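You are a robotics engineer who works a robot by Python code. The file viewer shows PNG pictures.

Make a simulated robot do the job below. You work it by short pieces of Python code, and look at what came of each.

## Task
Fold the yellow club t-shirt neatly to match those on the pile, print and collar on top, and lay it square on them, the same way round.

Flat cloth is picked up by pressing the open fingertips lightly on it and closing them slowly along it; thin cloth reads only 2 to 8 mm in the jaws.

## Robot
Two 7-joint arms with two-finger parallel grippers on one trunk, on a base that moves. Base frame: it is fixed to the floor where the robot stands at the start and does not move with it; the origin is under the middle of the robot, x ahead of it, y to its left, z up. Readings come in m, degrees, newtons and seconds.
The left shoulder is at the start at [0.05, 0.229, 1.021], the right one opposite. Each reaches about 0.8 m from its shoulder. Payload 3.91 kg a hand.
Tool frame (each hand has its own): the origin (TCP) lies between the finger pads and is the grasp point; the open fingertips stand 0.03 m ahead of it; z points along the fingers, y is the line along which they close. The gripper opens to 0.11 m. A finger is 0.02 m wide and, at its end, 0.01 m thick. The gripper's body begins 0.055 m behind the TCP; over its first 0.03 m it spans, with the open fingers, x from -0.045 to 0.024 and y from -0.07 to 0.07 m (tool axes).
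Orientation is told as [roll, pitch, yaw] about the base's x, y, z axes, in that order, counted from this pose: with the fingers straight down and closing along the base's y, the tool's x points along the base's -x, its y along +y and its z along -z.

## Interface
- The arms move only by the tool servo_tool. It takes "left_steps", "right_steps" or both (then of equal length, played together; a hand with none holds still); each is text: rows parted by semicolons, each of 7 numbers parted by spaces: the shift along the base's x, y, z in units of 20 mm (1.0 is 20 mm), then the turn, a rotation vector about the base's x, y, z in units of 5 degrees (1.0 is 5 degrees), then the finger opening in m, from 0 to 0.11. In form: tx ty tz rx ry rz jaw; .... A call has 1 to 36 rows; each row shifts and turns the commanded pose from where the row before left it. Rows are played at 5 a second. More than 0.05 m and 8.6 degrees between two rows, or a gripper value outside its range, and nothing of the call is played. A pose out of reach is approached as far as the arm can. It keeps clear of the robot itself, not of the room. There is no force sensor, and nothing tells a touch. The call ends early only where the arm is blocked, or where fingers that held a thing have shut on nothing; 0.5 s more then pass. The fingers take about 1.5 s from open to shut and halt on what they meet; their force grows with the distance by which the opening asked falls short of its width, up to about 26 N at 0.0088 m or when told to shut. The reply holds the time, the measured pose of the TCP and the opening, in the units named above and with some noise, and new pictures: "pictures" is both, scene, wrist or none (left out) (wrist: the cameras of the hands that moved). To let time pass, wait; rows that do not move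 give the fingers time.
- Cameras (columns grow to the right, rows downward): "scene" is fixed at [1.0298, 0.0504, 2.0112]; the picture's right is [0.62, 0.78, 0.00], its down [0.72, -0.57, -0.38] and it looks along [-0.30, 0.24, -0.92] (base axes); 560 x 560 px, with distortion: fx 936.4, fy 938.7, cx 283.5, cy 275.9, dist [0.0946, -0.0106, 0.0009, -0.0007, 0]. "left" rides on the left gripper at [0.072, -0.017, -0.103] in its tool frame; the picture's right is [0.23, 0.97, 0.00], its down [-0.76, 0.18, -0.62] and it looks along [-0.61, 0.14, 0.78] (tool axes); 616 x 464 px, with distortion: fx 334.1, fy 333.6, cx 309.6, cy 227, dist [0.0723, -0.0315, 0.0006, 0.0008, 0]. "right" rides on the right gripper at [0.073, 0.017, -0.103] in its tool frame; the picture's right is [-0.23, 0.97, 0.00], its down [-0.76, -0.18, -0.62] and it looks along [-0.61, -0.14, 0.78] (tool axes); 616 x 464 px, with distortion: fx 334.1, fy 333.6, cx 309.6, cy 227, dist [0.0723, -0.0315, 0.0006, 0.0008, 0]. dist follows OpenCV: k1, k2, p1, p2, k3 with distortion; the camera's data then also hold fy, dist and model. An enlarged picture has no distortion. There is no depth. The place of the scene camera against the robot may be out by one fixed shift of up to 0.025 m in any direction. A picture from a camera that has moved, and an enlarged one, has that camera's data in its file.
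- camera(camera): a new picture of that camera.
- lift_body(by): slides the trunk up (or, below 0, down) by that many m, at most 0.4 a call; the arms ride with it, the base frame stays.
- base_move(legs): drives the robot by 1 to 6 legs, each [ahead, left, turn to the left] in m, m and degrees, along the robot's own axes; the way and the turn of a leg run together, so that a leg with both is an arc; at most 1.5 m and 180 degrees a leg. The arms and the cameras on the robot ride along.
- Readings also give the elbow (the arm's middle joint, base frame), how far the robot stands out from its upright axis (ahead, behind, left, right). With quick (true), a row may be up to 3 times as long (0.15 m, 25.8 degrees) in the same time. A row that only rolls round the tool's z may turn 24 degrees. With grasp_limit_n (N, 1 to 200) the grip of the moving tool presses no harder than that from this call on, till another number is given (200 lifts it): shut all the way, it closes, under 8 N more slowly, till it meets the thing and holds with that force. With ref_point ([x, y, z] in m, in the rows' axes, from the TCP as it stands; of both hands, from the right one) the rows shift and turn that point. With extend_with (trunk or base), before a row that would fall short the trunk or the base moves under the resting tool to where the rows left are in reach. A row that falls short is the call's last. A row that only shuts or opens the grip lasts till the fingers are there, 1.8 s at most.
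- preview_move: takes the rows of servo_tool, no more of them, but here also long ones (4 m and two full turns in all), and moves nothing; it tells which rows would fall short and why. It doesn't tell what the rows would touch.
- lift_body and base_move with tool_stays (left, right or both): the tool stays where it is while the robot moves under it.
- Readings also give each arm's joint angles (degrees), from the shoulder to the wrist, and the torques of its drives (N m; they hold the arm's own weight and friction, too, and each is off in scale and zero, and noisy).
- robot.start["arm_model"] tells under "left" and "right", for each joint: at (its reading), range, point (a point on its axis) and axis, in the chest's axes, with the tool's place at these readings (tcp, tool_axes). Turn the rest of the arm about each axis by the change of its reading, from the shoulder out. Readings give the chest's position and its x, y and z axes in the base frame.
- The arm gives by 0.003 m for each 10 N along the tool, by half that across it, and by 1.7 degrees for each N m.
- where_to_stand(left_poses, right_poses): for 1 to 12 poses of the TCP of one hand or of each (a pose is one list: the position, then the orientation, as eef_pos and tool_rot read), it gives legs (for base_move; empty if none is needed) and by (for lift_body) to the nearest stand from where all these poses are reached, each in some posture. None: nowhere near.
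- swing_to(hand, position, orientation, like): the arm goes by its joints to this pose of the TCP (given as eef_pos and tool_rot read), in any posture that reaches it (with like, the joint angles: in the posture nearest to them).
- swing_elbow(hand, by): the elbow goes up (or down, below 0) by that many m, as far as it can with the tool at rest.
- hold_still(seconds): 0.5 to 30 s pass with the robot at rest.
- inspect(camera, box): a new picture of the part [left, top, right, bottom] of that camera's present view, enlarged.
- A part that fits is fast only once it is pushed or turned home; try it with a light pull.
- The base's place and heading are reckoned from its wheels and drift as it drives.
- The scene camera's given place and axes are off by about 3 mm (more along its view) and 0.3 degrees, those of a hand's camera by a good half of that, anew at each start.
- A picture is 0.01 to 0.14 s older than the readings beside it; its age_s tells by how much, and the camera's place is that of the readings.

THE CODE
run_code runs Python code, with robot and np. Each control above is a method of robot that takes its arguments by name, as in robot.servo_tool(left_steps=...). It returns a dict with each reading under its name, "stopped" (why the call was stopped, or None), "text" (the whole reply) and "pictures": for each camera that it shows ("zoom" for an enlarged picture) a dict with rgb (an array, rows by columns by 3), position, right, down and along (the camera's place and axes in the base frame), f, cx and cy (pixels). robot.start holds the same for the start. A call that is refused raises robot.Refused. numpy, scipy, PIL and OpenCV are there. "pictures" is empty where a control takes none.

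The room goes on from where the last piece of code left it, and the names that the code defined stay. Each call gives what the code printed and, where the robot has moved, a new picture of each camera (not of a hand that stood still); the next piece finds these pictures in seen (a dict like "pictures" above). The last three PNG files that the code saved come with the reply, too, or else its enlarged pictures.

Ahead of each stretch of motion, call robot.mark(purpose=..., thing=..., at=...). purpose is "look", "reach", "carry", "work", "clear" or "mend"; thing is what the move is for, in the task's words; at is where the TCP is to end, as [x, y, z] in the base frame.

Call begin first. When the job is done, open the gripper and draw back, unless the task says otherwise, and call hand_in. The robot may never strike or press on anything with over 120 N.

Request:
begin()

```text
The code runs in /workdir/runs/start0.
time: 0.0
left_eef_pos: [0.4013, 0.3859, 1.0458]
left_tool_rot: [0.1, 0.1, 0.1]
left_width: 0.11
left_joint angles: [-16.9, 124.2, 31.3, 95.2, 123.6, -96.6, 21.7]
left_joint torques: [8.09, 8.06, 5.95, -3.31, 0.09, 0.02, -0.03]
left_elbow: [0.1201, 0.479, 1.1909]
right_eef_pos: [0.4808, -0.0415, 1.0274]
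right_tool_rot: [-0.6, -0.1, 0.0]
right_width: 0.11
right_joint angles: [120.4, 14.4, -99.1, 74.7, -61.8, 97.1, -120.4]
right_joint torques: [13.41, 0.86, 5.87, -2.04, 0.14, -0.09, 0.06]
right_elbow: [0.315, -0.2869, 1.173]
trunk travel left (down, up): [-0.241, 0.262]
robot x, y, heading: [0.0, 0.0021, 0.1]
stands out: [0.53, 0.3, 0.55, 0.35]
chest position: [0.0, -0.0001, 1.0214]
chest axes: [[1.0, 0.0, 0.0], [0.0, 1.0, 0.0], [0.0, 0.0, 1.0]]
at 0 s; pictures: scene, right, left
```

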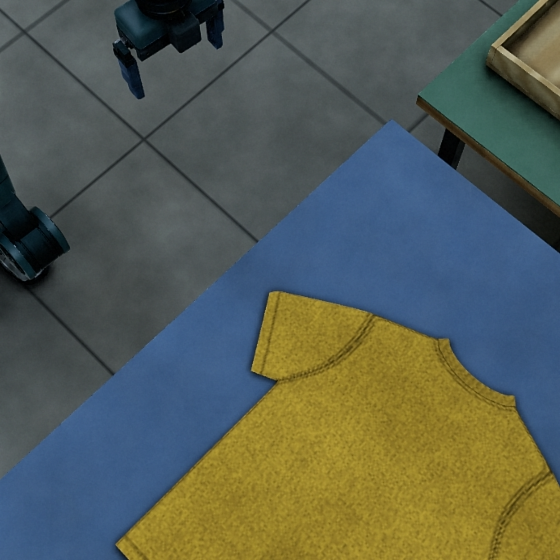

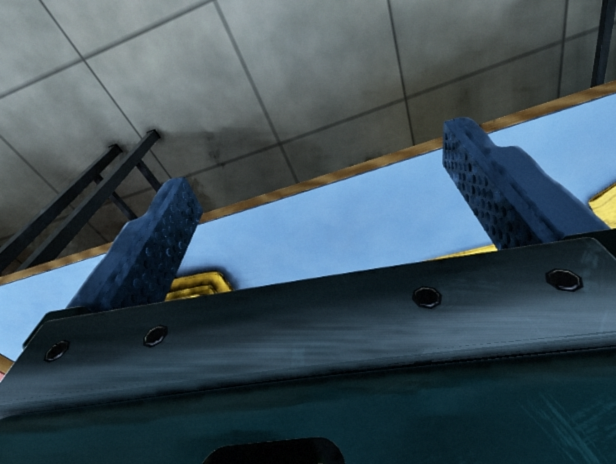

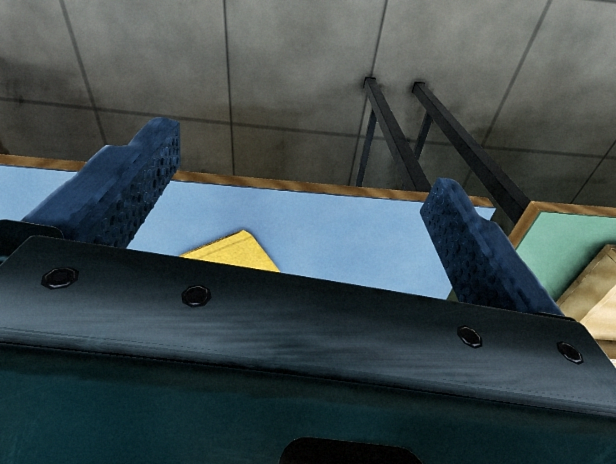

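```python
import json, cv2
from PIL import Image
s=robot.start
for k,v in s.items():
    if k not in('pictures','text'): print(k, v)
for k,p in s['pictures'].items():
    print(k,{a:b for a,b in p.items() if a!='rgb'})
    Image.fromarray(p['rgb']).resize((p['rgb'].shape[1]*2,p['rgb'].shape[0]*2),Image.LANCZOS).save(f's_{k}.png')
import os; print(os.listdir('.'))
```

```text
stopped None
time 0.0
left_eef_pos [0.4013, 0.3859, 1.0458]
left_tool_rot [0.1, 0.1, 0.1]
left_width 0.11
left_joint angles [-16.9, 124.2, 31.3, 95.2, 123.6, -96.6, 21.7]
left_joint torques [8.09, 8.06, 5.95, -3.31, 0.09, 0.02, -0.03]
left_elbow [0.1201, 0.479, 1.1909]
right_eef_pos [0.4808, -0.0415, 1.0274]
right_tool_rot [-0.6, -0.1, 0.0]
right_width 0.11
right_joint angles [120.4, 14.4, -99.1, 74.7, -61.8, 97.1, -120.4]
right_joint torques [13.41, 0.86, 5.87, -2.04, 0.14, -0.09, 0.06]
right_elbow [0.315, -0.2869, 1.173]
trunk travel left (down, up) [-0.241, 0.262]
robot x, y, heading [0.0, 0.0021, 0.1]
stands out [0.53, 0.3, 0.55, 0.35]
chest position [0.0, -0.0001, 1.0214]
chest axes [[1.0, 0.0, 0.0], [0.0, 1.0, 0.0], [0.0, 0.0, 1.0]]
arm_model {'left': {'at': [-16.92, 124.24, 31.26, 95.23, 123.59, -96.59, 21.71], 'range': [[-66.0, 170.0], [-23.0, 147.0], [-147.0, 147.0], [2.0, 144.0], [-164.0, 164.0], [-115.0, 115.0], [-172.0, 172.0]], 'point': [[0.05, 0.1646, 0.0], [0.05, 0.229, 0.0], [0.0652, 0.3059, 0.0501], [0.1196, 0.4794, 0.1701], [0.2133, 0.4602, 0.1919], [0.4017, 0.3855, 0.2147], [0.4016, 0.3857, 0.1597]], 'axis': [[0.0, -1.0, 0.0], [0.9567, 0.0, -0.291], [-0.1637, -0.8267, -0.5383], [0.2908, 0.481, -0.8271], [-0.9238, 0.3661, -0.1119], [-0.3683, -0.9297, -0.0012], [0.0023, -0.0022, 1.0]], 'slides': [False, False, False, False, False, False, False], 'tcp': [0.4013, 0.386, 0.0247], 'tool_axes':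 [[-1.0, -0.0017, 0.0022], [-0.0017, 1.0, 0.0022], [-0.0023, 0.0022, -1.0]]}, 'right': {'at': [120.37, 14.37, -99.13, 74.69, -61.78, 97.12, -120.39], 'range': [[-66.0, 170.0], [-23.0, 147.0], [-147.0, 147.0], [2.0, 144.0], [-164.0, 164.0], [-115.0, 115.0], [-172.0, 172.0]], 'point': [[0.05, -0.1646, 0.0], [0.05, -0.229, 0.0], [0.1277, -0.2521, 0.0455], [0.3149, -0.2868, 0.1516], [0.3777, -0.2144, 0.1723], [0.4801, -0.0395, 0.1961], [0.4802, -0.0401, 0.1411]], 'axis': [[0.0, -1.0, 0.0], [0.5056, 0.0, -0.8628], [0.8358, -0.2481, 0.4898], [-0.4652, 0.1537, 0.8718], [0.502, 0.857, 0.1167], [-0.8624, 0.5061, -0.007], [0.0024, -0.0098, -0.9999]], 'slides': [False, False, False, False, False, False, False], 'tcp': [0.4806, -0.0414, 0.0061], 'tool_axes': [[-1.0, 0.0002, -0.0024], [0.0002, 1.0, -0.0098], [0.0024, -0.0098, -0.9999]]}}
scene {'position': array([1.0298, 0.0504, 2.0112]), 'right': array([0.6207, 0.7841, 0.    ]), 'down': array([ 0.7242, -0.5732, -0.3834]), 'along': array([-0.3006,  0.238 , -0.9236]), 'f': 936.4, 'cx': 283.5, 'cy': 275.9, 'fy': 938.7, 'dist': array([ 0.0946, -0.0106,  0.0009, -0.0007,  0.    ]), 'model': 'radial', 'age_s': 0.065}
right {'position': array([ 0.4072, -0.0233,  1.1303]), 'right': array([ 0.2273,  0.9737, -0.0098]), 'down': array([ 0.7611, -0.1713,  0.6257]), 'along': array([ 0.6076, -0.1496, -0.78  ]), 'f': 334.1, 'cx': 309.6, 'cy': 227.0, 'fy': 333.6, 'dist': array([ 0.0723, -0.0315,  0.0006,  0.0008,  0.    ]), 'model': 'radial', 'age_s': 0.044}
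left {'position': array([0.3297, 0.3684, 1.1497]), 'right': array([-0.2291,  0.9734,  0.0025]), 'down': array([0.7636, 0.1781, 0.6207]), 'along': array([ 0.6037,  0.1441, -0.7841]), 'f': 334.1, 'cx': 309.6, 'cy': 227.0, 'fy': 333.6, 'dist': array([ 0.0723, -0.0315,  0.0006,  0.0008,  0.    ]), 'model': 'radial', 'age_s': 0.035}
['now.json', '.link', 's_left.png', '.new', '.mark', '.shown', 's_scene.png', 'printed.txt', 'pics', 's_right.png']
at 0 s; pictures: s_scene.png, s_right.png, s_left.png
```

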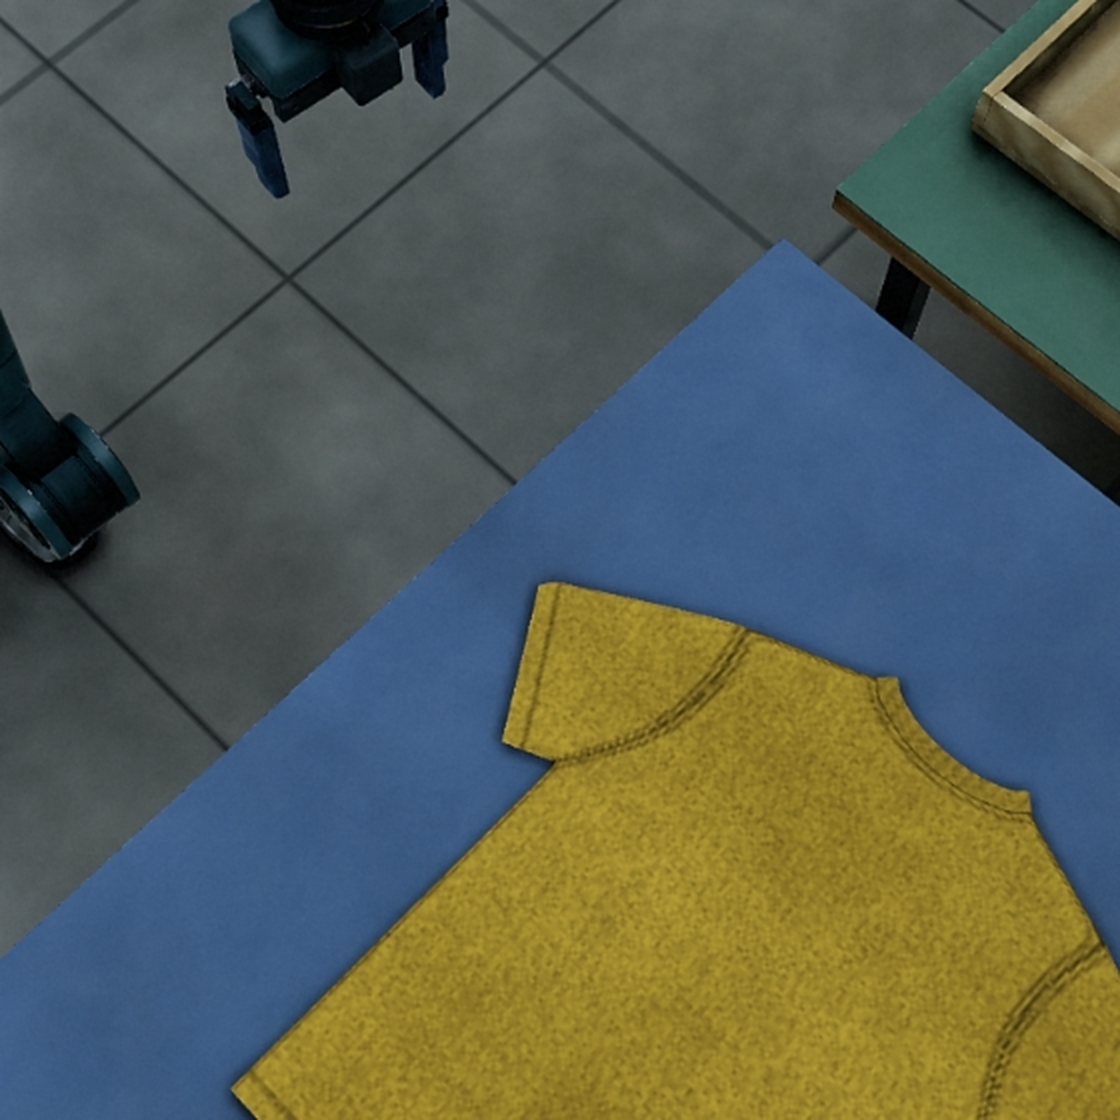

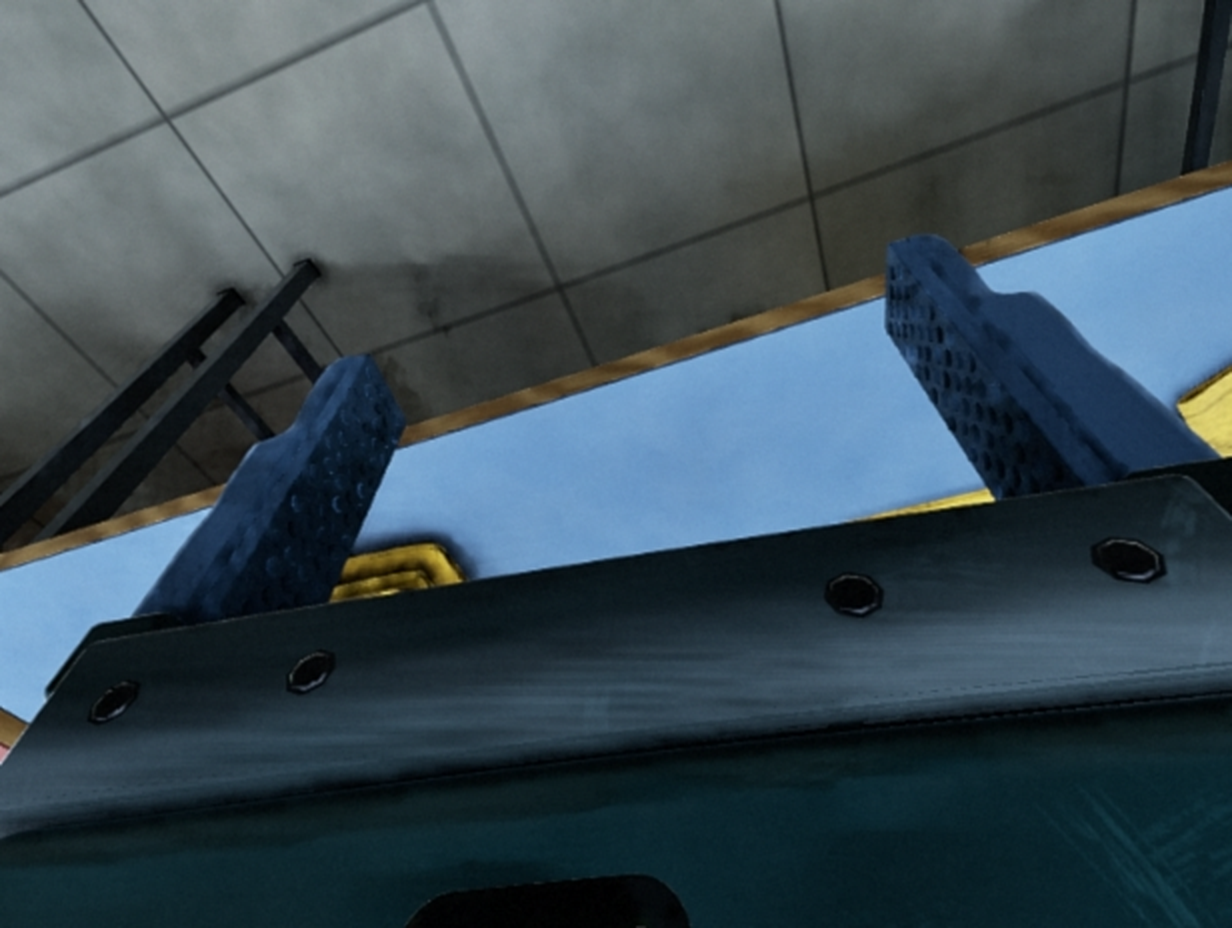

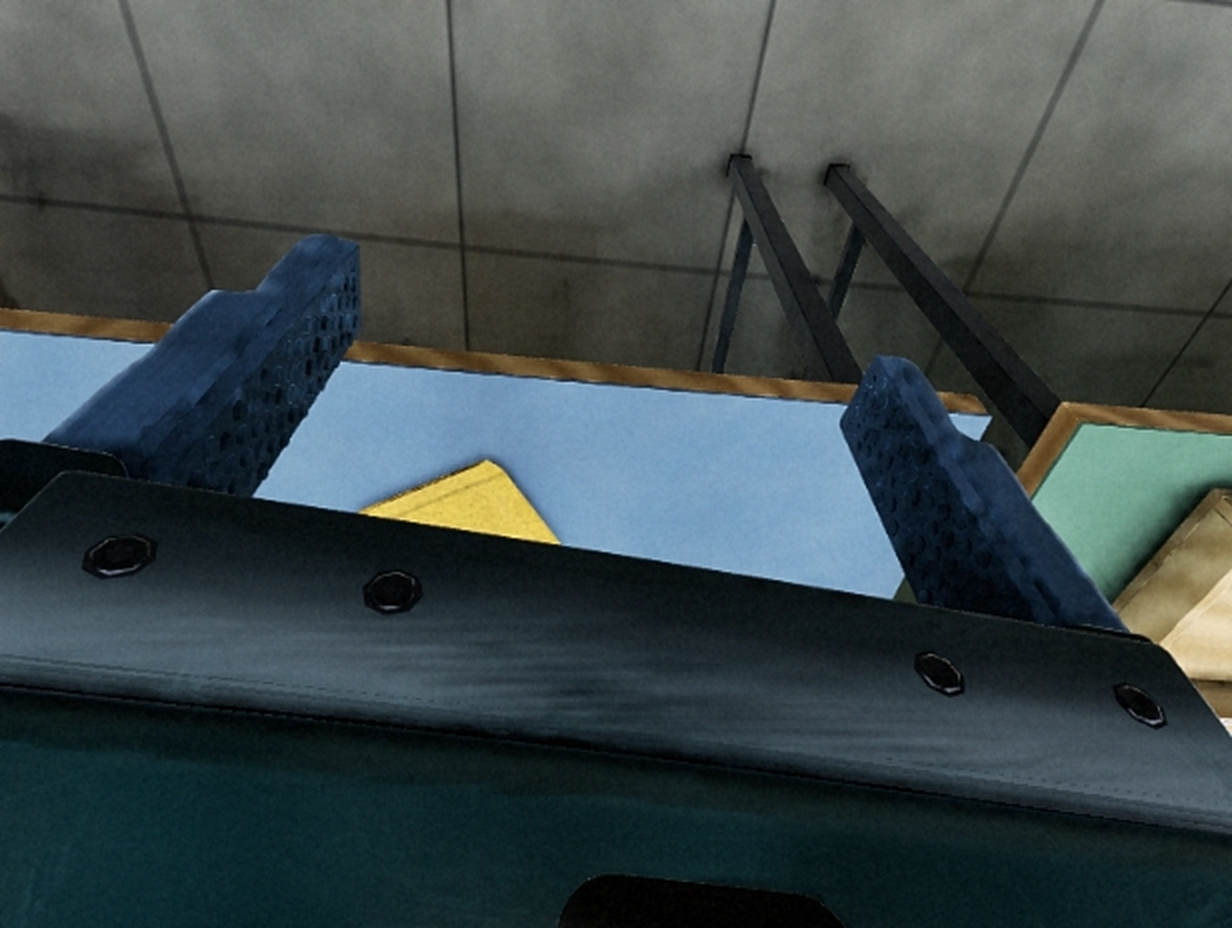

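```python
def ray(p,uv):
    uv=np.array(uv,float).reshape(-1,1,2)
    K=np.array([[p['f'],0,p['cx']],[0,p.get('fy',p['f']),p['cy']],[0,0,1]])
    d=p.get('dist',None)
    d=np.zeros(5) if d is None else np.array(d,float)
    n=cv2.undistortPoints(uv,K,d).reshape(-1,2)
    r=n[:,:1]*np.array(p['right'])+n[:,1:]*np.array(p['down'])+np.array(p['along'])
    return r/np.linalg.norm(r,axis=1,keepdims=True)
def onz(p,uv,z):
    r=ray(p,uv);o=np.array(p['position'])
    return o+r*((z-o[2])/r[:,2:])
def proj(p,X):
    X=np.array(X,float).reshape(-1,3)-np.array(p['position'])
    R=np.array([p['right'],p['down'],p['along']])
    c=X@R.T
    K=np.array([[p['f'],0,p['cx']],[0,p.get('fy',p['f']),p['cy']],[0,0,1]])
    d=p.get('dist',None)
    d=np.zeros(5) if d is None else np.array(d,float)
    x=c[:,0]/c[:,2];y=c[:,1]/c[:,2];r2=x*x+y*y
    k=1+d[0]*r2+d[1]*r2**2+d[4]*r2**3
    xd=x*k+2*d[2]*x*y+d[3]*(r2+2*x*x);yd=y*k+d[2]*(r2+2*y*y)+2*d[3]*x*y
    out=np.c_[K[0,0]*xd+K[0,2],K[1,1]*yd+K[1,2]]
    out[(c[:,2]<=0.01)|(r2>2.2)]=-1000
    return out
def tri(obs):
    A=np.zeros((3,3));b=np.zeros(3)
    for p,uv in obs:
        r=ray(p,uv)[0];M=np.eye(3)-np.outer(r,r);A+=M;b+=M@np.array(p['position'])
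    X=np.linalg.solve(A,b)
    return X,[np.linalg.norm((np.eye(3)-np.outer(ray(p,uv)[0],ray(p,uv)[0]))@(X-p['position'])) for p,uv in obs]
def ortho(p,z,xr,yr,res=0.001,grid=0.05):
    # picture: up=+x, left=+y
    xs=np.arange(xr[1],xr[0],-res);ys=np.arange(yr[1],yr[0],-res)
    Y,X=np.meshgrid(ys,xs)
    uv=proj(p,np.c_[X.ravel(),Y.ravel(),np.full(X.size,z)]).astype(np.float32)
    im=cv2.remap(p['rgb'],uv[:,0].reshape(X.shape),uv[:,1].reshape(X.shape),cv2.INTER_CUBIC)
    im=np.ascontiguousarray(im)
    if grid:
        ov=im.copy()
        for x in np.arange(np.ceil(xr[0]/grid)*grid,xr[1],grid):
            r=int(round((xr[1]-x)/res));cv2.line(ov,(0,r),(im.shape[1],r),(255,255,255),1)
        for y in np.arange(np.ceil(yr[0]/grid)*grid,yr[1],grid):
            c=int(round((yr[1]-y)/res));cv2.line(ov,(c,0),(c,im.shape[0]),(255,255,255),1)
        im=cv2.addWeighted(im,0.75,ov,0.25,0)
        for x in np.arange(np.ceil(xr[0]/grid)*grid,xr[1],grid):
            r=int(round((xr[1]-x)/res));cv2.putText(im,f'{x:.2f}',(2,r-2),0,0.4,(255,80,80),1)
        for y in np.arange(np.ceil(yr[0]/grid)*grid,yr[1],grid):
            c=int(round((yr[1]-y)/res));cv2.putText(im,f'{y:.2f}',(c+1,12),0,0.4,(255,80,80),1)
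    return im
def save(im,n): Image.fromarray(im).save(n)
P0=s['pictures']
print(tri([(P0['scene'],(271,291.5)),(P0['left'],(243.5,229.5))]))
print(tri([(P0['scene'],(251,370.5)),(P0['right'],(588.5,202))]))
print(tri([(P0['scene'],(417,95)),(P0['left'],(533,201))]))
z=robot.inspect(camera='left',box=[170,160,320,290]);
z2=robot.inspect(camera='left',box=[450,160,600,290]);
z3=robot.inspect(camera='right',box=[120,230,270,340]);
```

```text
(array([0.63783295, 0.34264926, 0.78087536]), [np.float64(0.003855401703377786), np.float64(0.0038554017033779623)])
(array([0.71217154, 0.245484  , 0.7846357 ]), [np.float64(0.00015452061930261725), np.float64(0.00015452061930258012)])
(array([0.51408771, 0.72426453, 0.76362573]), [np.float64(0.00014107744605172754), np.float64(0.0001410774460516142)])
at 0 s; pictures: 002_zoom.png, 003_zoom.png, 004_zoom.png
```

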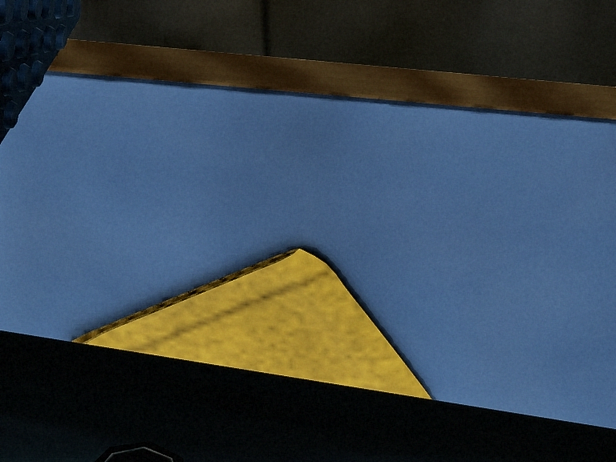

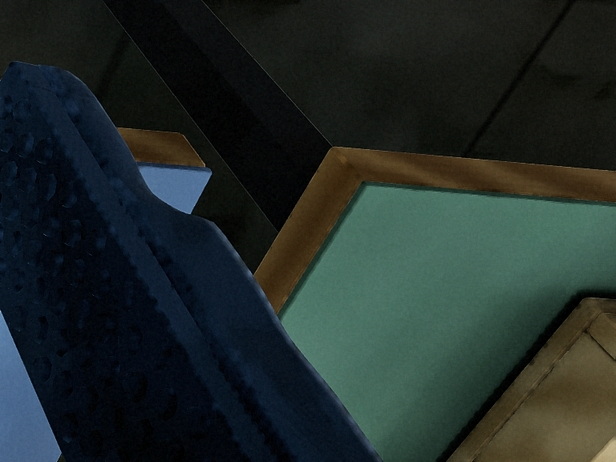

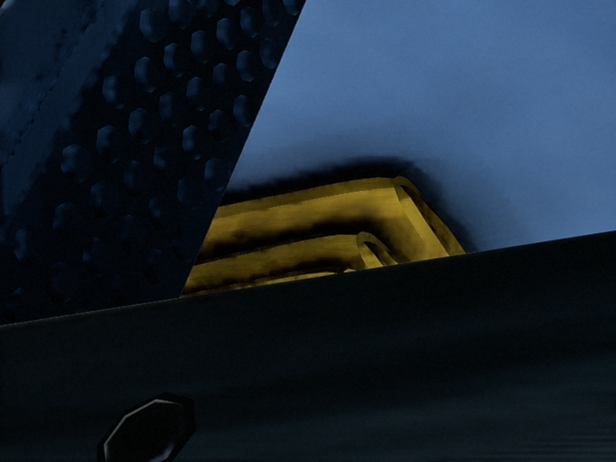

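```python
print(tri([(P0['scene'],(391.5,120)),(P0['left'],(450+212/616*150,160+170/616*150))]))
zt=0.78
save(ortho(P0['scene'],zt,(0.4,1.3),(-0.3,0.85)),'o1.png')
save(ortho(P0['right'],zt,(0.4,0.9),(-0.9,0.4)),'o2.png')
save(ortho(P0['left'],zt,(0.4,0.9),(-0.3,0.85)),'o3.png')
for n,uv in dict(sl_top=(270,291.5),sl_bot=(251,370.5),armpit=(277,380),shoulder=(374,313),neck1=(445,338),neck2=(515,396),sh2=(551,470),hem=(116,544)).items():
    print(n,onz(P0['scene'],uv,zt).round(3))
```

```text
(array([0.52150372, 0.6699953 , 0.76886527]), [np.float64(0.008067635395539098), np.float64(0.008067635395538971)])
sl_top [[0.636 0.338 0.78 ]]
sl_bot [[0.711 0.246 0.78 ]]
armpit [[0.743 0.266 0.78 ]]
shoulder [[0.752 0.432 0.78 ]]
neck1 [[0.84  0.485 0.78 ]]
neck2 [[0.959 0.503 0.78 ]]
sh2 [[1.058 0.471 0.78 ]]
hem [[ 0.784 -0.024  0.78 ]]
at 0 s; pictures: o1.png, o2.png, o3.png
```

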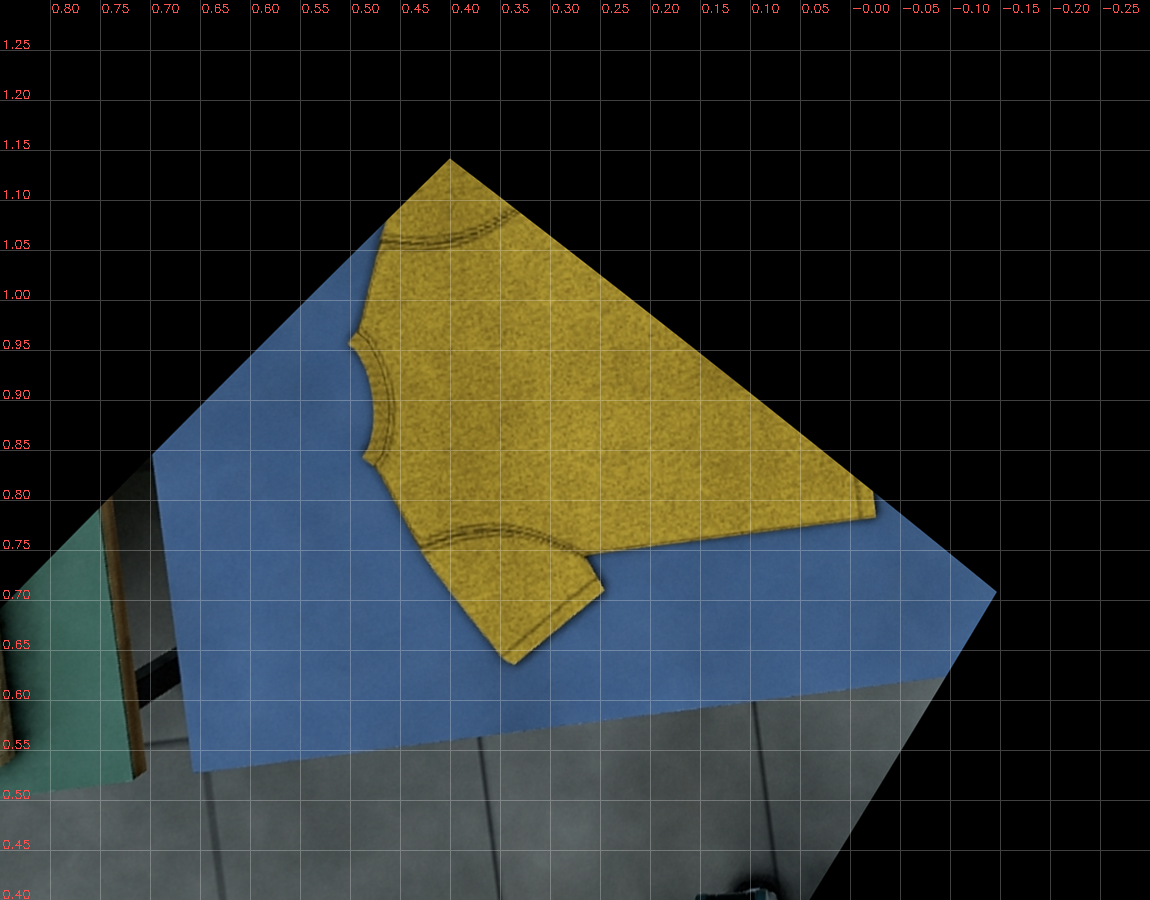

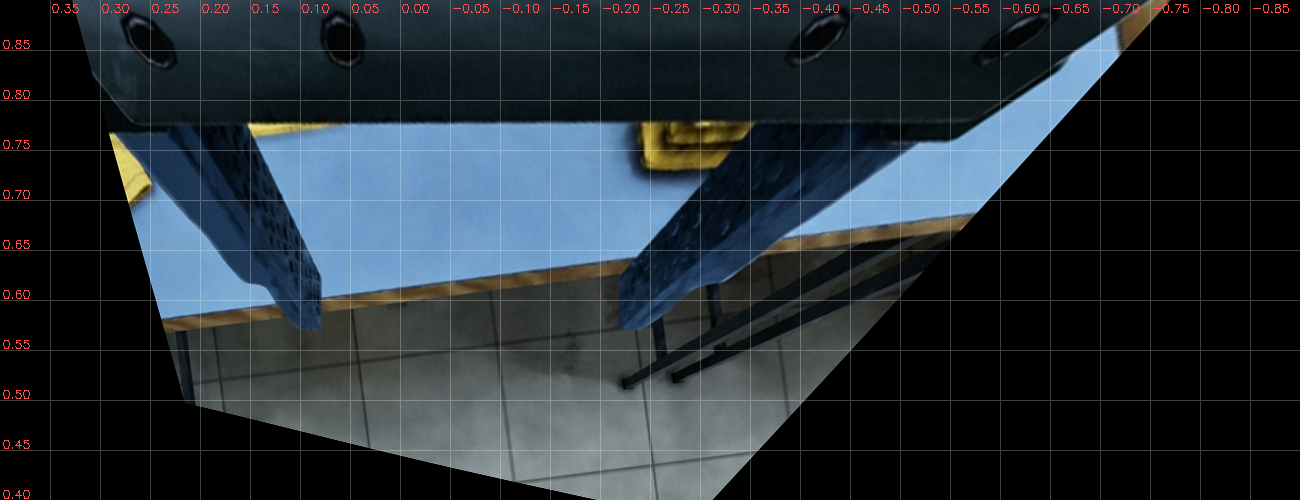

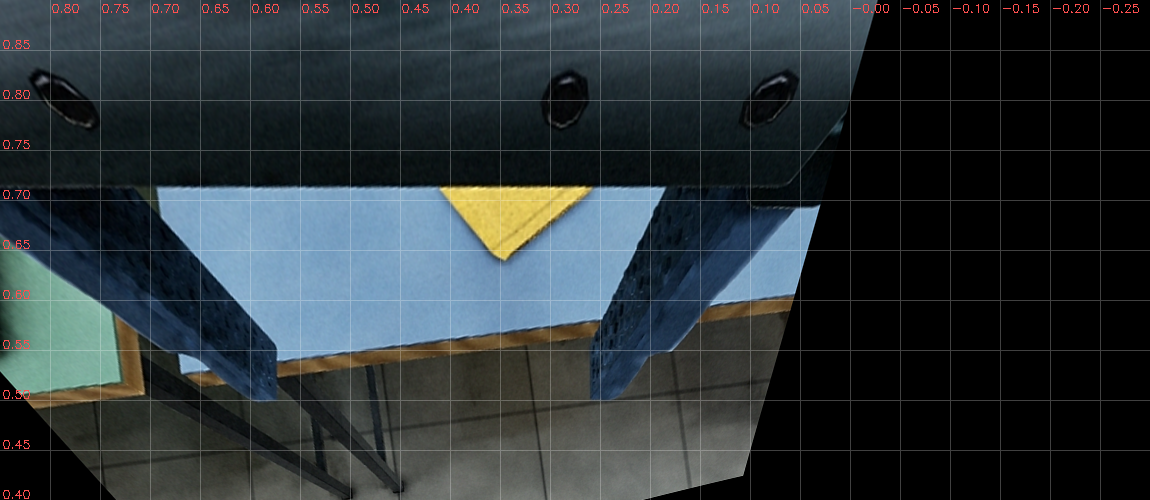

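```python
z=robot.inspect(camera='scene',box=[0,140,160,300])
for uv in [(68,248),(35,282),(20,210),(0,160)]:
    print(uv,[onz(P0['scene'],uv,h).round(3) for h in (0,0.1,0.2)])
e=onz(P0['scene'],[(391.5,120),(257,241),(114,374),(0,479)],0.78);print(e)
print(np.degrees(np.arctan2(e[-1,0]-e[0,0],e[0,1]-e[-1,1])))
for pitch in (0,-30,-45):
    r=robot.where_to_stand(left_poses=[[1.10,0.44,0.81,0,pitch,8],[0.76,0.42,0.81,0,0,8]],right_poses=[[1.11,0.05,0.81,0,pitch,8],[0.8,0.0,0.81,0,0,8]])
    print(r['text'])
```

```text
(68, 248) [array([[0.007, 0.217, 0.   ]]), array([[0.057, 0.209, 0.1  ]]), array([[0.108, 0.2  , 0.2  ]])]
(35, 282) [array([[0.032, 0.111, 0.   ]]), array([[0.081, 0.108, 0.1  ]]), array([[0.131, 0.105, 0.2  ]])]
(20, 210) [array([[-0.146,  0.183,  0.   ]]), array([[-0.088,  0.176,  0.1  ]]), array([[-0.029,  0.17 ,  0.2  ]])]
(0, 160) [array([[-0.29 ,  0.218,  0.   ]]), array([[-0.224,  0.21 ,  0.1  ]]), array([[-0.159,  0.202,  0.2  ]])]
[[ 0.53004449  0.65596562  0.78      ]
 [ 0.56257854  0.37145067  0.78      ]
 [ 0.59900767  0.09783222  0.78      ]
 [ 0.62391964 -0.09471719  0.78      ]]
7.128007330136838
legs: None
by: None
legs: [[0.45, 0.15, 0.0]]
by: 0.0
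legs: [[0.45, 0.15, 0.0]]
by: 0.0
at 0 s; pictures: scene, 005_zoom.png
```

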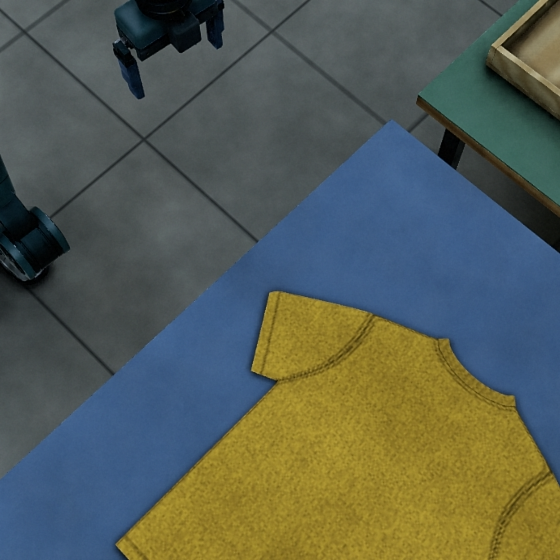

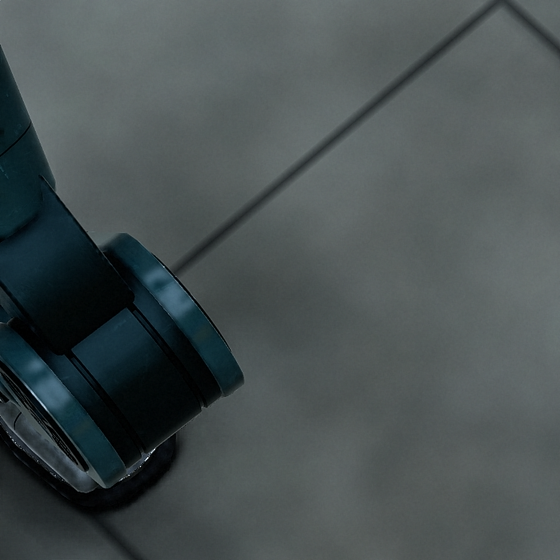

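```python
for x in (0.8,0.9,1.0,1.05,1.1,1.15,1.2,1.3):
    for pitch in (0,-30):
        r=robot.where_to_stand(left_poses=[[x,0.44,0.81,0,pitch,8]],right_poses=[[x,0.03,0.81,0,pitch,8]])
        print(x,pitch,r['legs'],r['by'])
```

```text
0.8 0 [[0.3, 0.075, 0.0]] 0.0
0.8 -30 [[0.225, 0.075, 0.0]] 0.0
0.9 0 [[0.375, 0.15, 0.0]] 0.0
0.9 -30 [[0.3, 0.075, 0.0]] 0.0
1.0 0 [[0.45, 0.15, 0.0]] 0.0
1.0 -30 [[0.375, 0.225, 0.0]] 0.0
1.05 0 [[0.45, 0.15, 0.0]] 0.0
1.05 -30 [[0.45, 0.075, 0.0]] 0.0
1.1 0 None None
1.1 -30 [[0.45, 0.15, 0.0]] 0.0
1.15 0 None None
1.15 -30 [[0.45, 0.15, 0.0]] 0.0
1.2 0 None None
1.2 -30 None None
1.3 0 None None
1.3 -30 None None
at 0 s; pictures: scene
```

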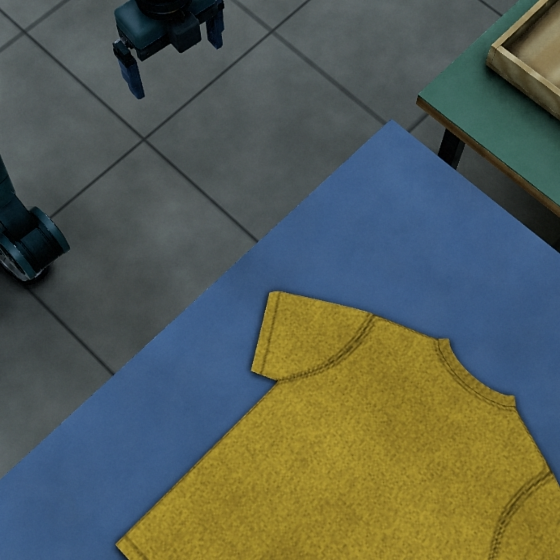

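```python
robot.mark(purpose="reach",thing="yellow club t-shirt",at=[0.81,0.19,1.03])
r=robot.base_move(legs=[[0.34,0.147,7.1]])
print(r['text'])
```

```text
time: 2.5
left_eef_pos: [0.6647, 0.5976, 1.0459]
left_tool_rot: [0.1, 0.1, 7.3]
left_width: 0.11
left_joint angles: [-16.9, 124.2, 31.3, 95.2, 123.6, -96.6, 21.7]
left_joint torques: [8.4, 8.0, 5.54, -2.91, 0.05, 0.04, 0.01]
left_elbow: [0.3729, 0.655, 1.1911]
right_eef_pos: [0.7966, 0.1835, 1.0272]
right_tool_rot: [-0.6, -0.1, 7.2]
right_width: 0.11
right_joint angles: [120.4, 14.4, -99.1, 74.7, -61.8, 97.1, -120.4]
right_joint torques: [13.87, 1.28, 5.91, -1.96, 0.12, -0.08, 0.08]
right_elbow: [0.663, -0.0809, 1.173]
trunk travel left (down, up): [-0.241, 0.262]
robot x, y, heading: [0.3129, 0.1639, 7.2]
stands out: [0.53, 0.3, 0.55, 0.35]
chest position: [0.3146, 0.1646, 1.0211]
chest axes: [[0.9922, 0.1249, -0.0002], [-0.1249, 0.9922, -0.0001], [0.0002, 0.0002, 1.0]]
at 2 s; pictures: scene, right, left
```

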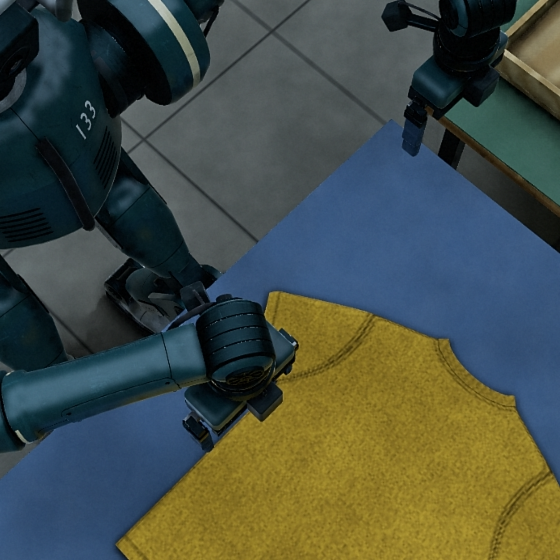

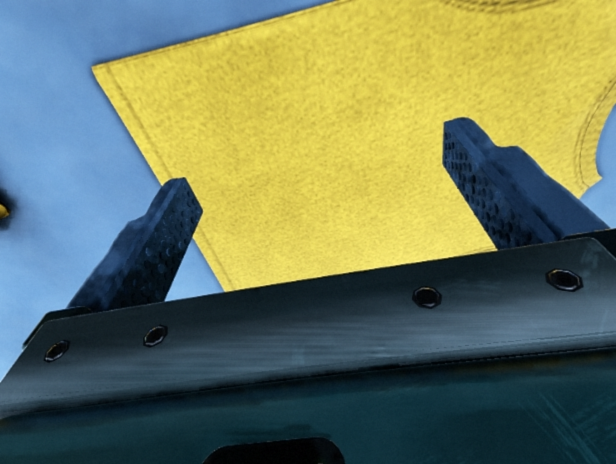

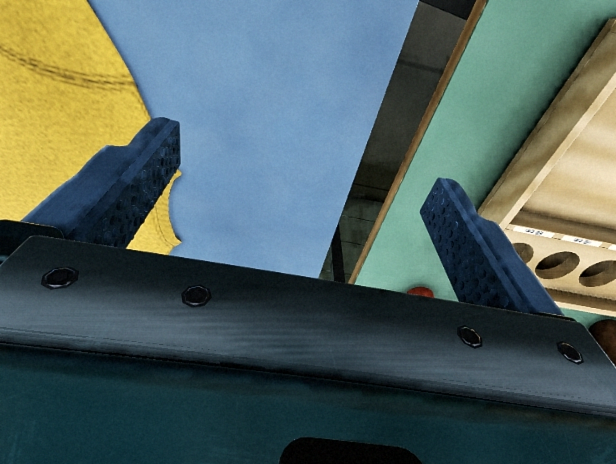

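```python
from scipy.spatial.transform import Rotation as Rot, Slerp
P1={k:v for k,v in seen.items()}
R0=np.diag([-1.,1,-1])
def rpy(a): return Rot.from_euler('xyz',a,degrees=True)
last=r
def cur(h):
    return np.array(last[h+'_eef_pos'],float), rpy(last[h+'_tool_rot']), last[h+'_width']
def rows_from(poses,start):
    p,R=start;out=[]
    for q,Q,j in poses:
        d=(np.array(q)-p)/0.02; w=np.degrees((Q*R.inv()).as_rotvec())/5
        out.append(' '.join(f'{x:.4f}' for x in list(d)+list(w))+f' {j:.4f}')
        p,R=np.array(q),Q
    return '; '.join(out)
def ease(n):
    t=np.arange(1,n+1)/n
    return 0.5*t+0.5*(3*t*t-2*t**3)
def line(p0,R0_,j0,p1,R1,j1,n,e=True):
    ts=ease(n) if e else np.arange(1,n+1)/n
    sl=Slerp([0,1],Rot.concatenate([R0_,R1]))
    return [(np.array(p0)+(np.array(p1)-np.array(p0))*t,sl(min(t,1.0)),j0+(j1-j0)*t) for t in ts]
def brief(r):
    print('t',r.get('time'),'stopped',r.get('stopped'))
    for h in('left','right'):
        print(h,r[h+'_eef_pos'],r[h+'_tool_rot'],'w',r[h+'_width'],'elb',r[h+'_elbow'],'q',r[h+'_joint angles'],'tq',r[h+'_joint torques'])
    print('base',r['robot x, y, heading'],'chest',r['chest position'])
p,R,j=cur('right')
tgt=np.array([0.76,-0.30,1.10])
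rows=rows_from(line(p,R,j,tgt,rpy([0,8,0]),0.11,13),(p,R))
print(robot.preview_move(right_steps=rows)['text'])
robot.mark(purpose="look",thing="the pile of folded shirts",at=list(tgt))
last=robot.servo_tool(right_steps=rows,pictures='both');brief(last)
```

```text
right hand would fall short: row 13 (row 13: joint 3, 6, 7 at its end (1 is at the shoulder); short by 0.022 m and 0.0 degrees; another posture of the arm reaches the last pose; with extend_with the robot looks for a place from which the rows are in reach)
t 5.5 stopped None
left [0.6651, 0.5979, 1.0459] [0.1, 0.1, 7.3] w 0.11 elb [0.3739, 0.6549, 1.1911] q [-16.9, 124.2, 31.2, 95.3, 123.6, -96.6, 21.7] tq [7.65, 8.77, 5.75, -3.09, 0.02, 0.02, -0.03]
right [0.7614, -0.2778, 1.0964] [0.1, 7.6, 0.3] w 0.11 elb [0.504, -0.296, 1.1851] q [159.3, 56.4, -146.5, 70.0, -61.4, 115.3, -172.6] tq [7.53, -10.28, 5.52, -1.59, 0.0, 0.01, 0.12]
base [0.3134, 0.1642, 7.2] chest [0.315, 0.1649, 1.0213]
at 5 s; pictures: scene, right
```

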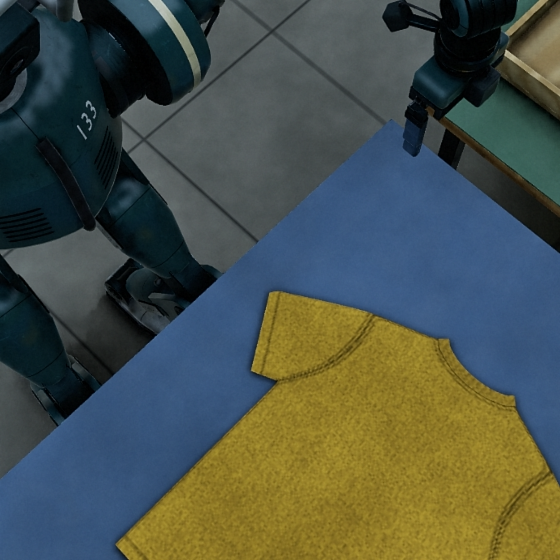

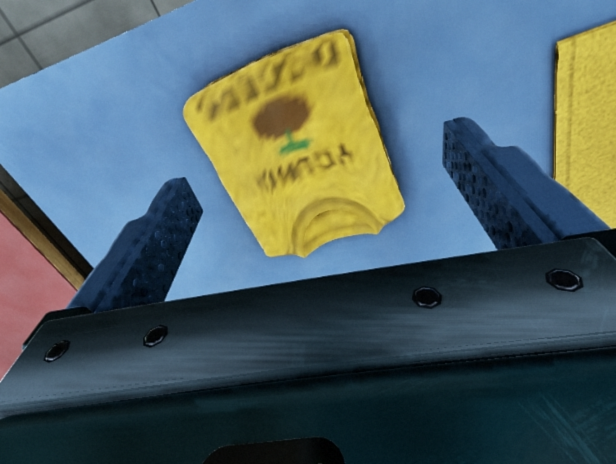

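```python
P2={k:v for k,v in seen.items()}
Z2=robot.inspect(camera='right',box=[160,10,430,280])['pictures']['zoom']
print({a:b for a,b in Z2.items() if a!='rgb'},Z2['rgb'].shape)
Za=robot.inspect(camera='right',box=[300,15,420,135])['pictures']['zoom']
Zb=robot.inspect(camera='right',box=[300,135,420,255])['pictures']['zoom']
save(cv2.resize(Z2['rgb'],None,fx=2,fy=2,interpolation=cv2.INTER_CUBIC),'z.png')
save(np.hstack([Za['rgb'],Zb['rgb']]),'zab.png')
save(ortho(Z2,0.82,(0.65,1.05),(-0.52,-0.12),res=0.0004),'o1.png')
```

```text
{'position': array([ 0.7027, -0.2612,  1.2085]), 'right': array([ 0.2197,  0.9751, -0.0293]), 'down': array([ 0.8393, -0.1736,  0.5152]), 'along': array([ 0.4972, -0.1379, -0.8565]), 'f': 581.6, 'cx': 332.8, 'cy': 369.7, 'age_s': 0.032} (462, 616, 3)
at 5 s; pictures: z.png, zab.png, o1.png
```

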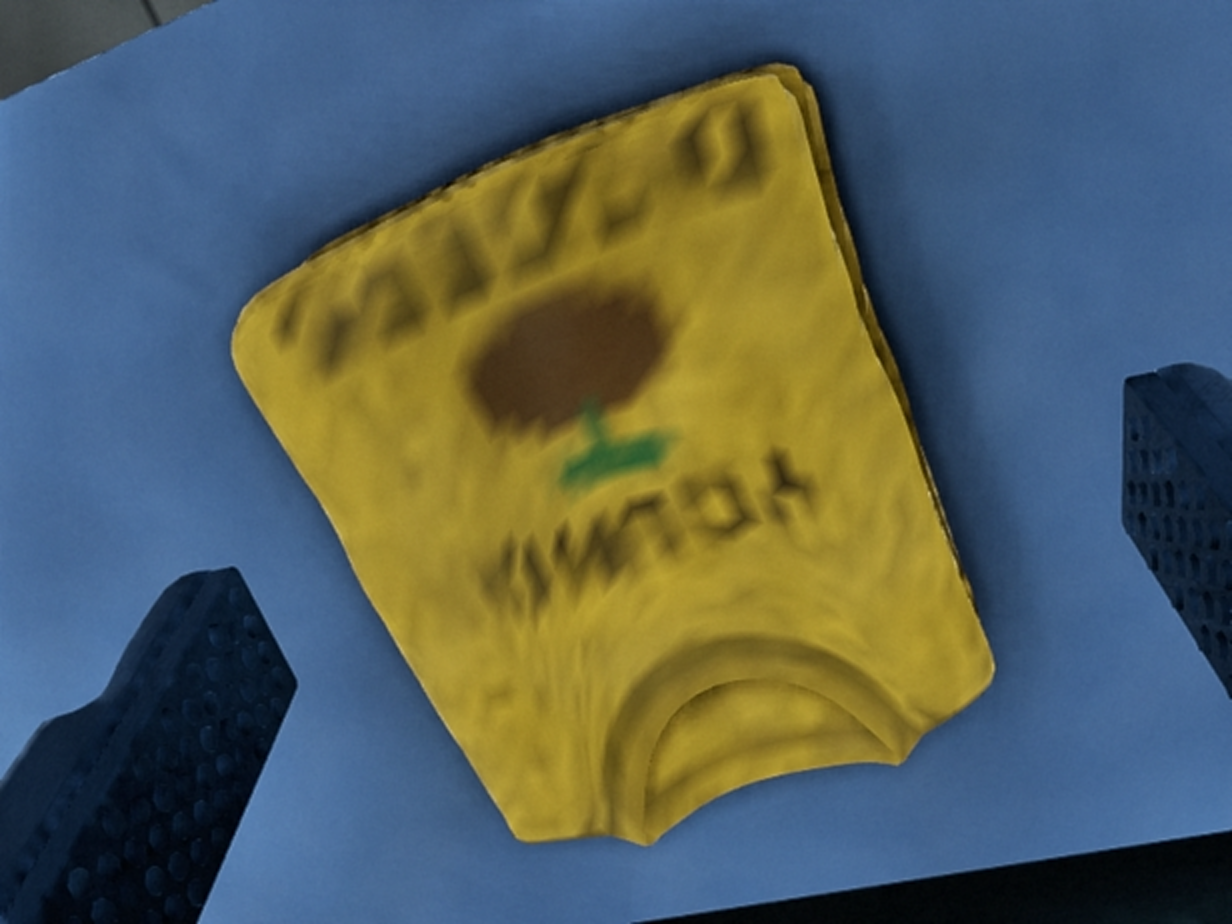

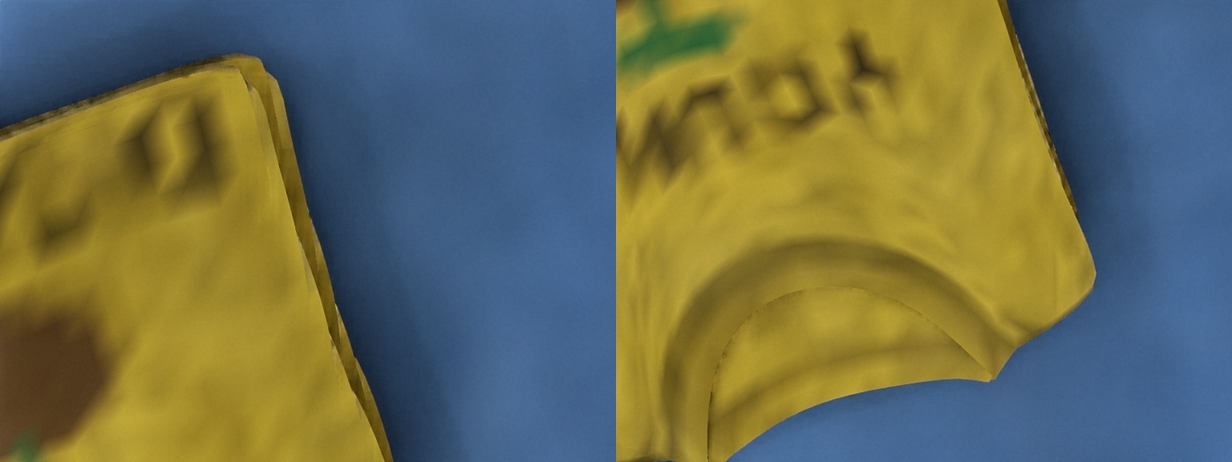

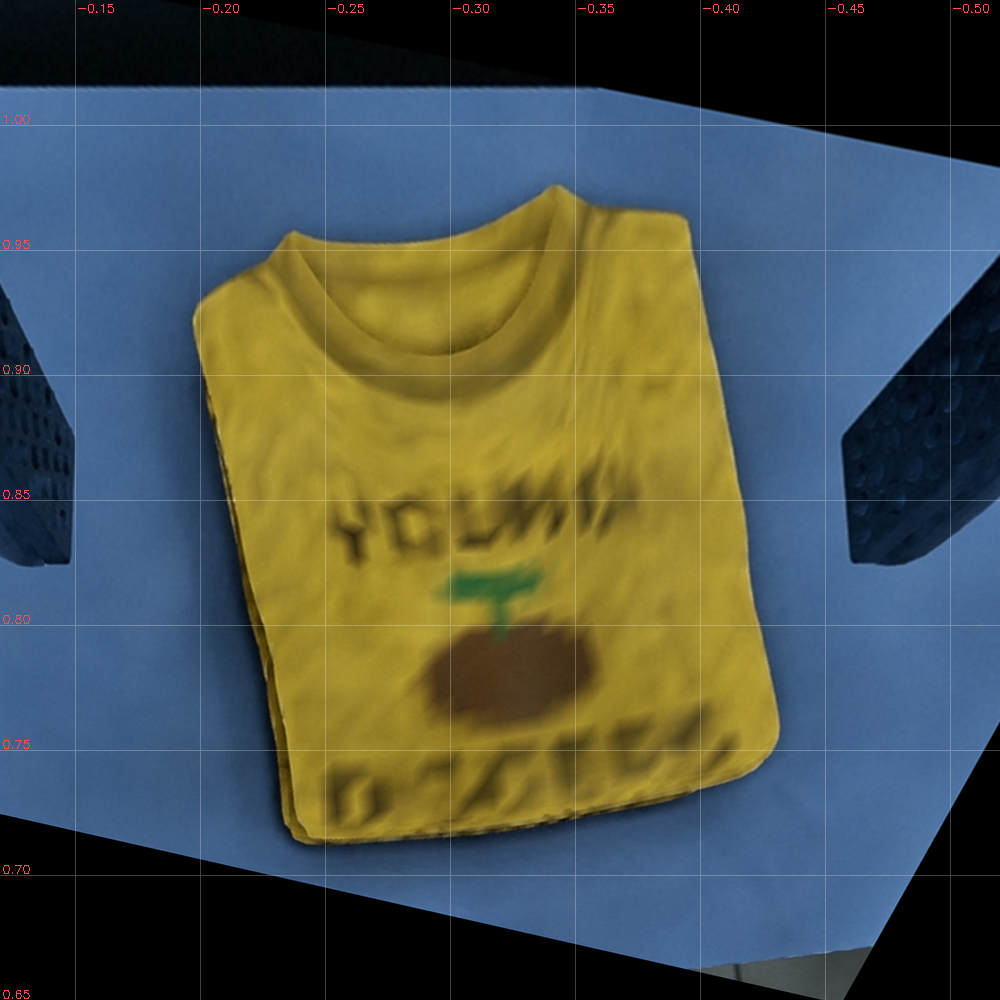

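```python
Zh=robot.inspect(camera='right',box=[516,0,616,75])['pictures']['zoom']
Zl=robot.inspect(camera='left',box=[110,150,250,255])['pictures']['zoom']
Zs=robot.inspect(camera='scene',box=[420,310,540,430])['pictures']['zoom']
Zs2=robot.inspect(camera='scene',box=[80,470,170,560])['pictures']['zoom']
Zs3=robot.inspect(camera='scene',box=[220,270,350,400])['pictures']['zoom']
save(np.hstack([Zh['rgb'],Zl['rgb']]),'a.png')
save(np.hstack([Zs['rgb'],Zs2['rgb'],Zs3['rgb']]),'b.png')
save(cv2.resize(P1['right']['rgb'],None,fx=2,fy=2,interpolation=cv2.INTER_CUBIC),'c.png')
```

```text
at 5 s; pictures: a.png, b.png, c.png
```

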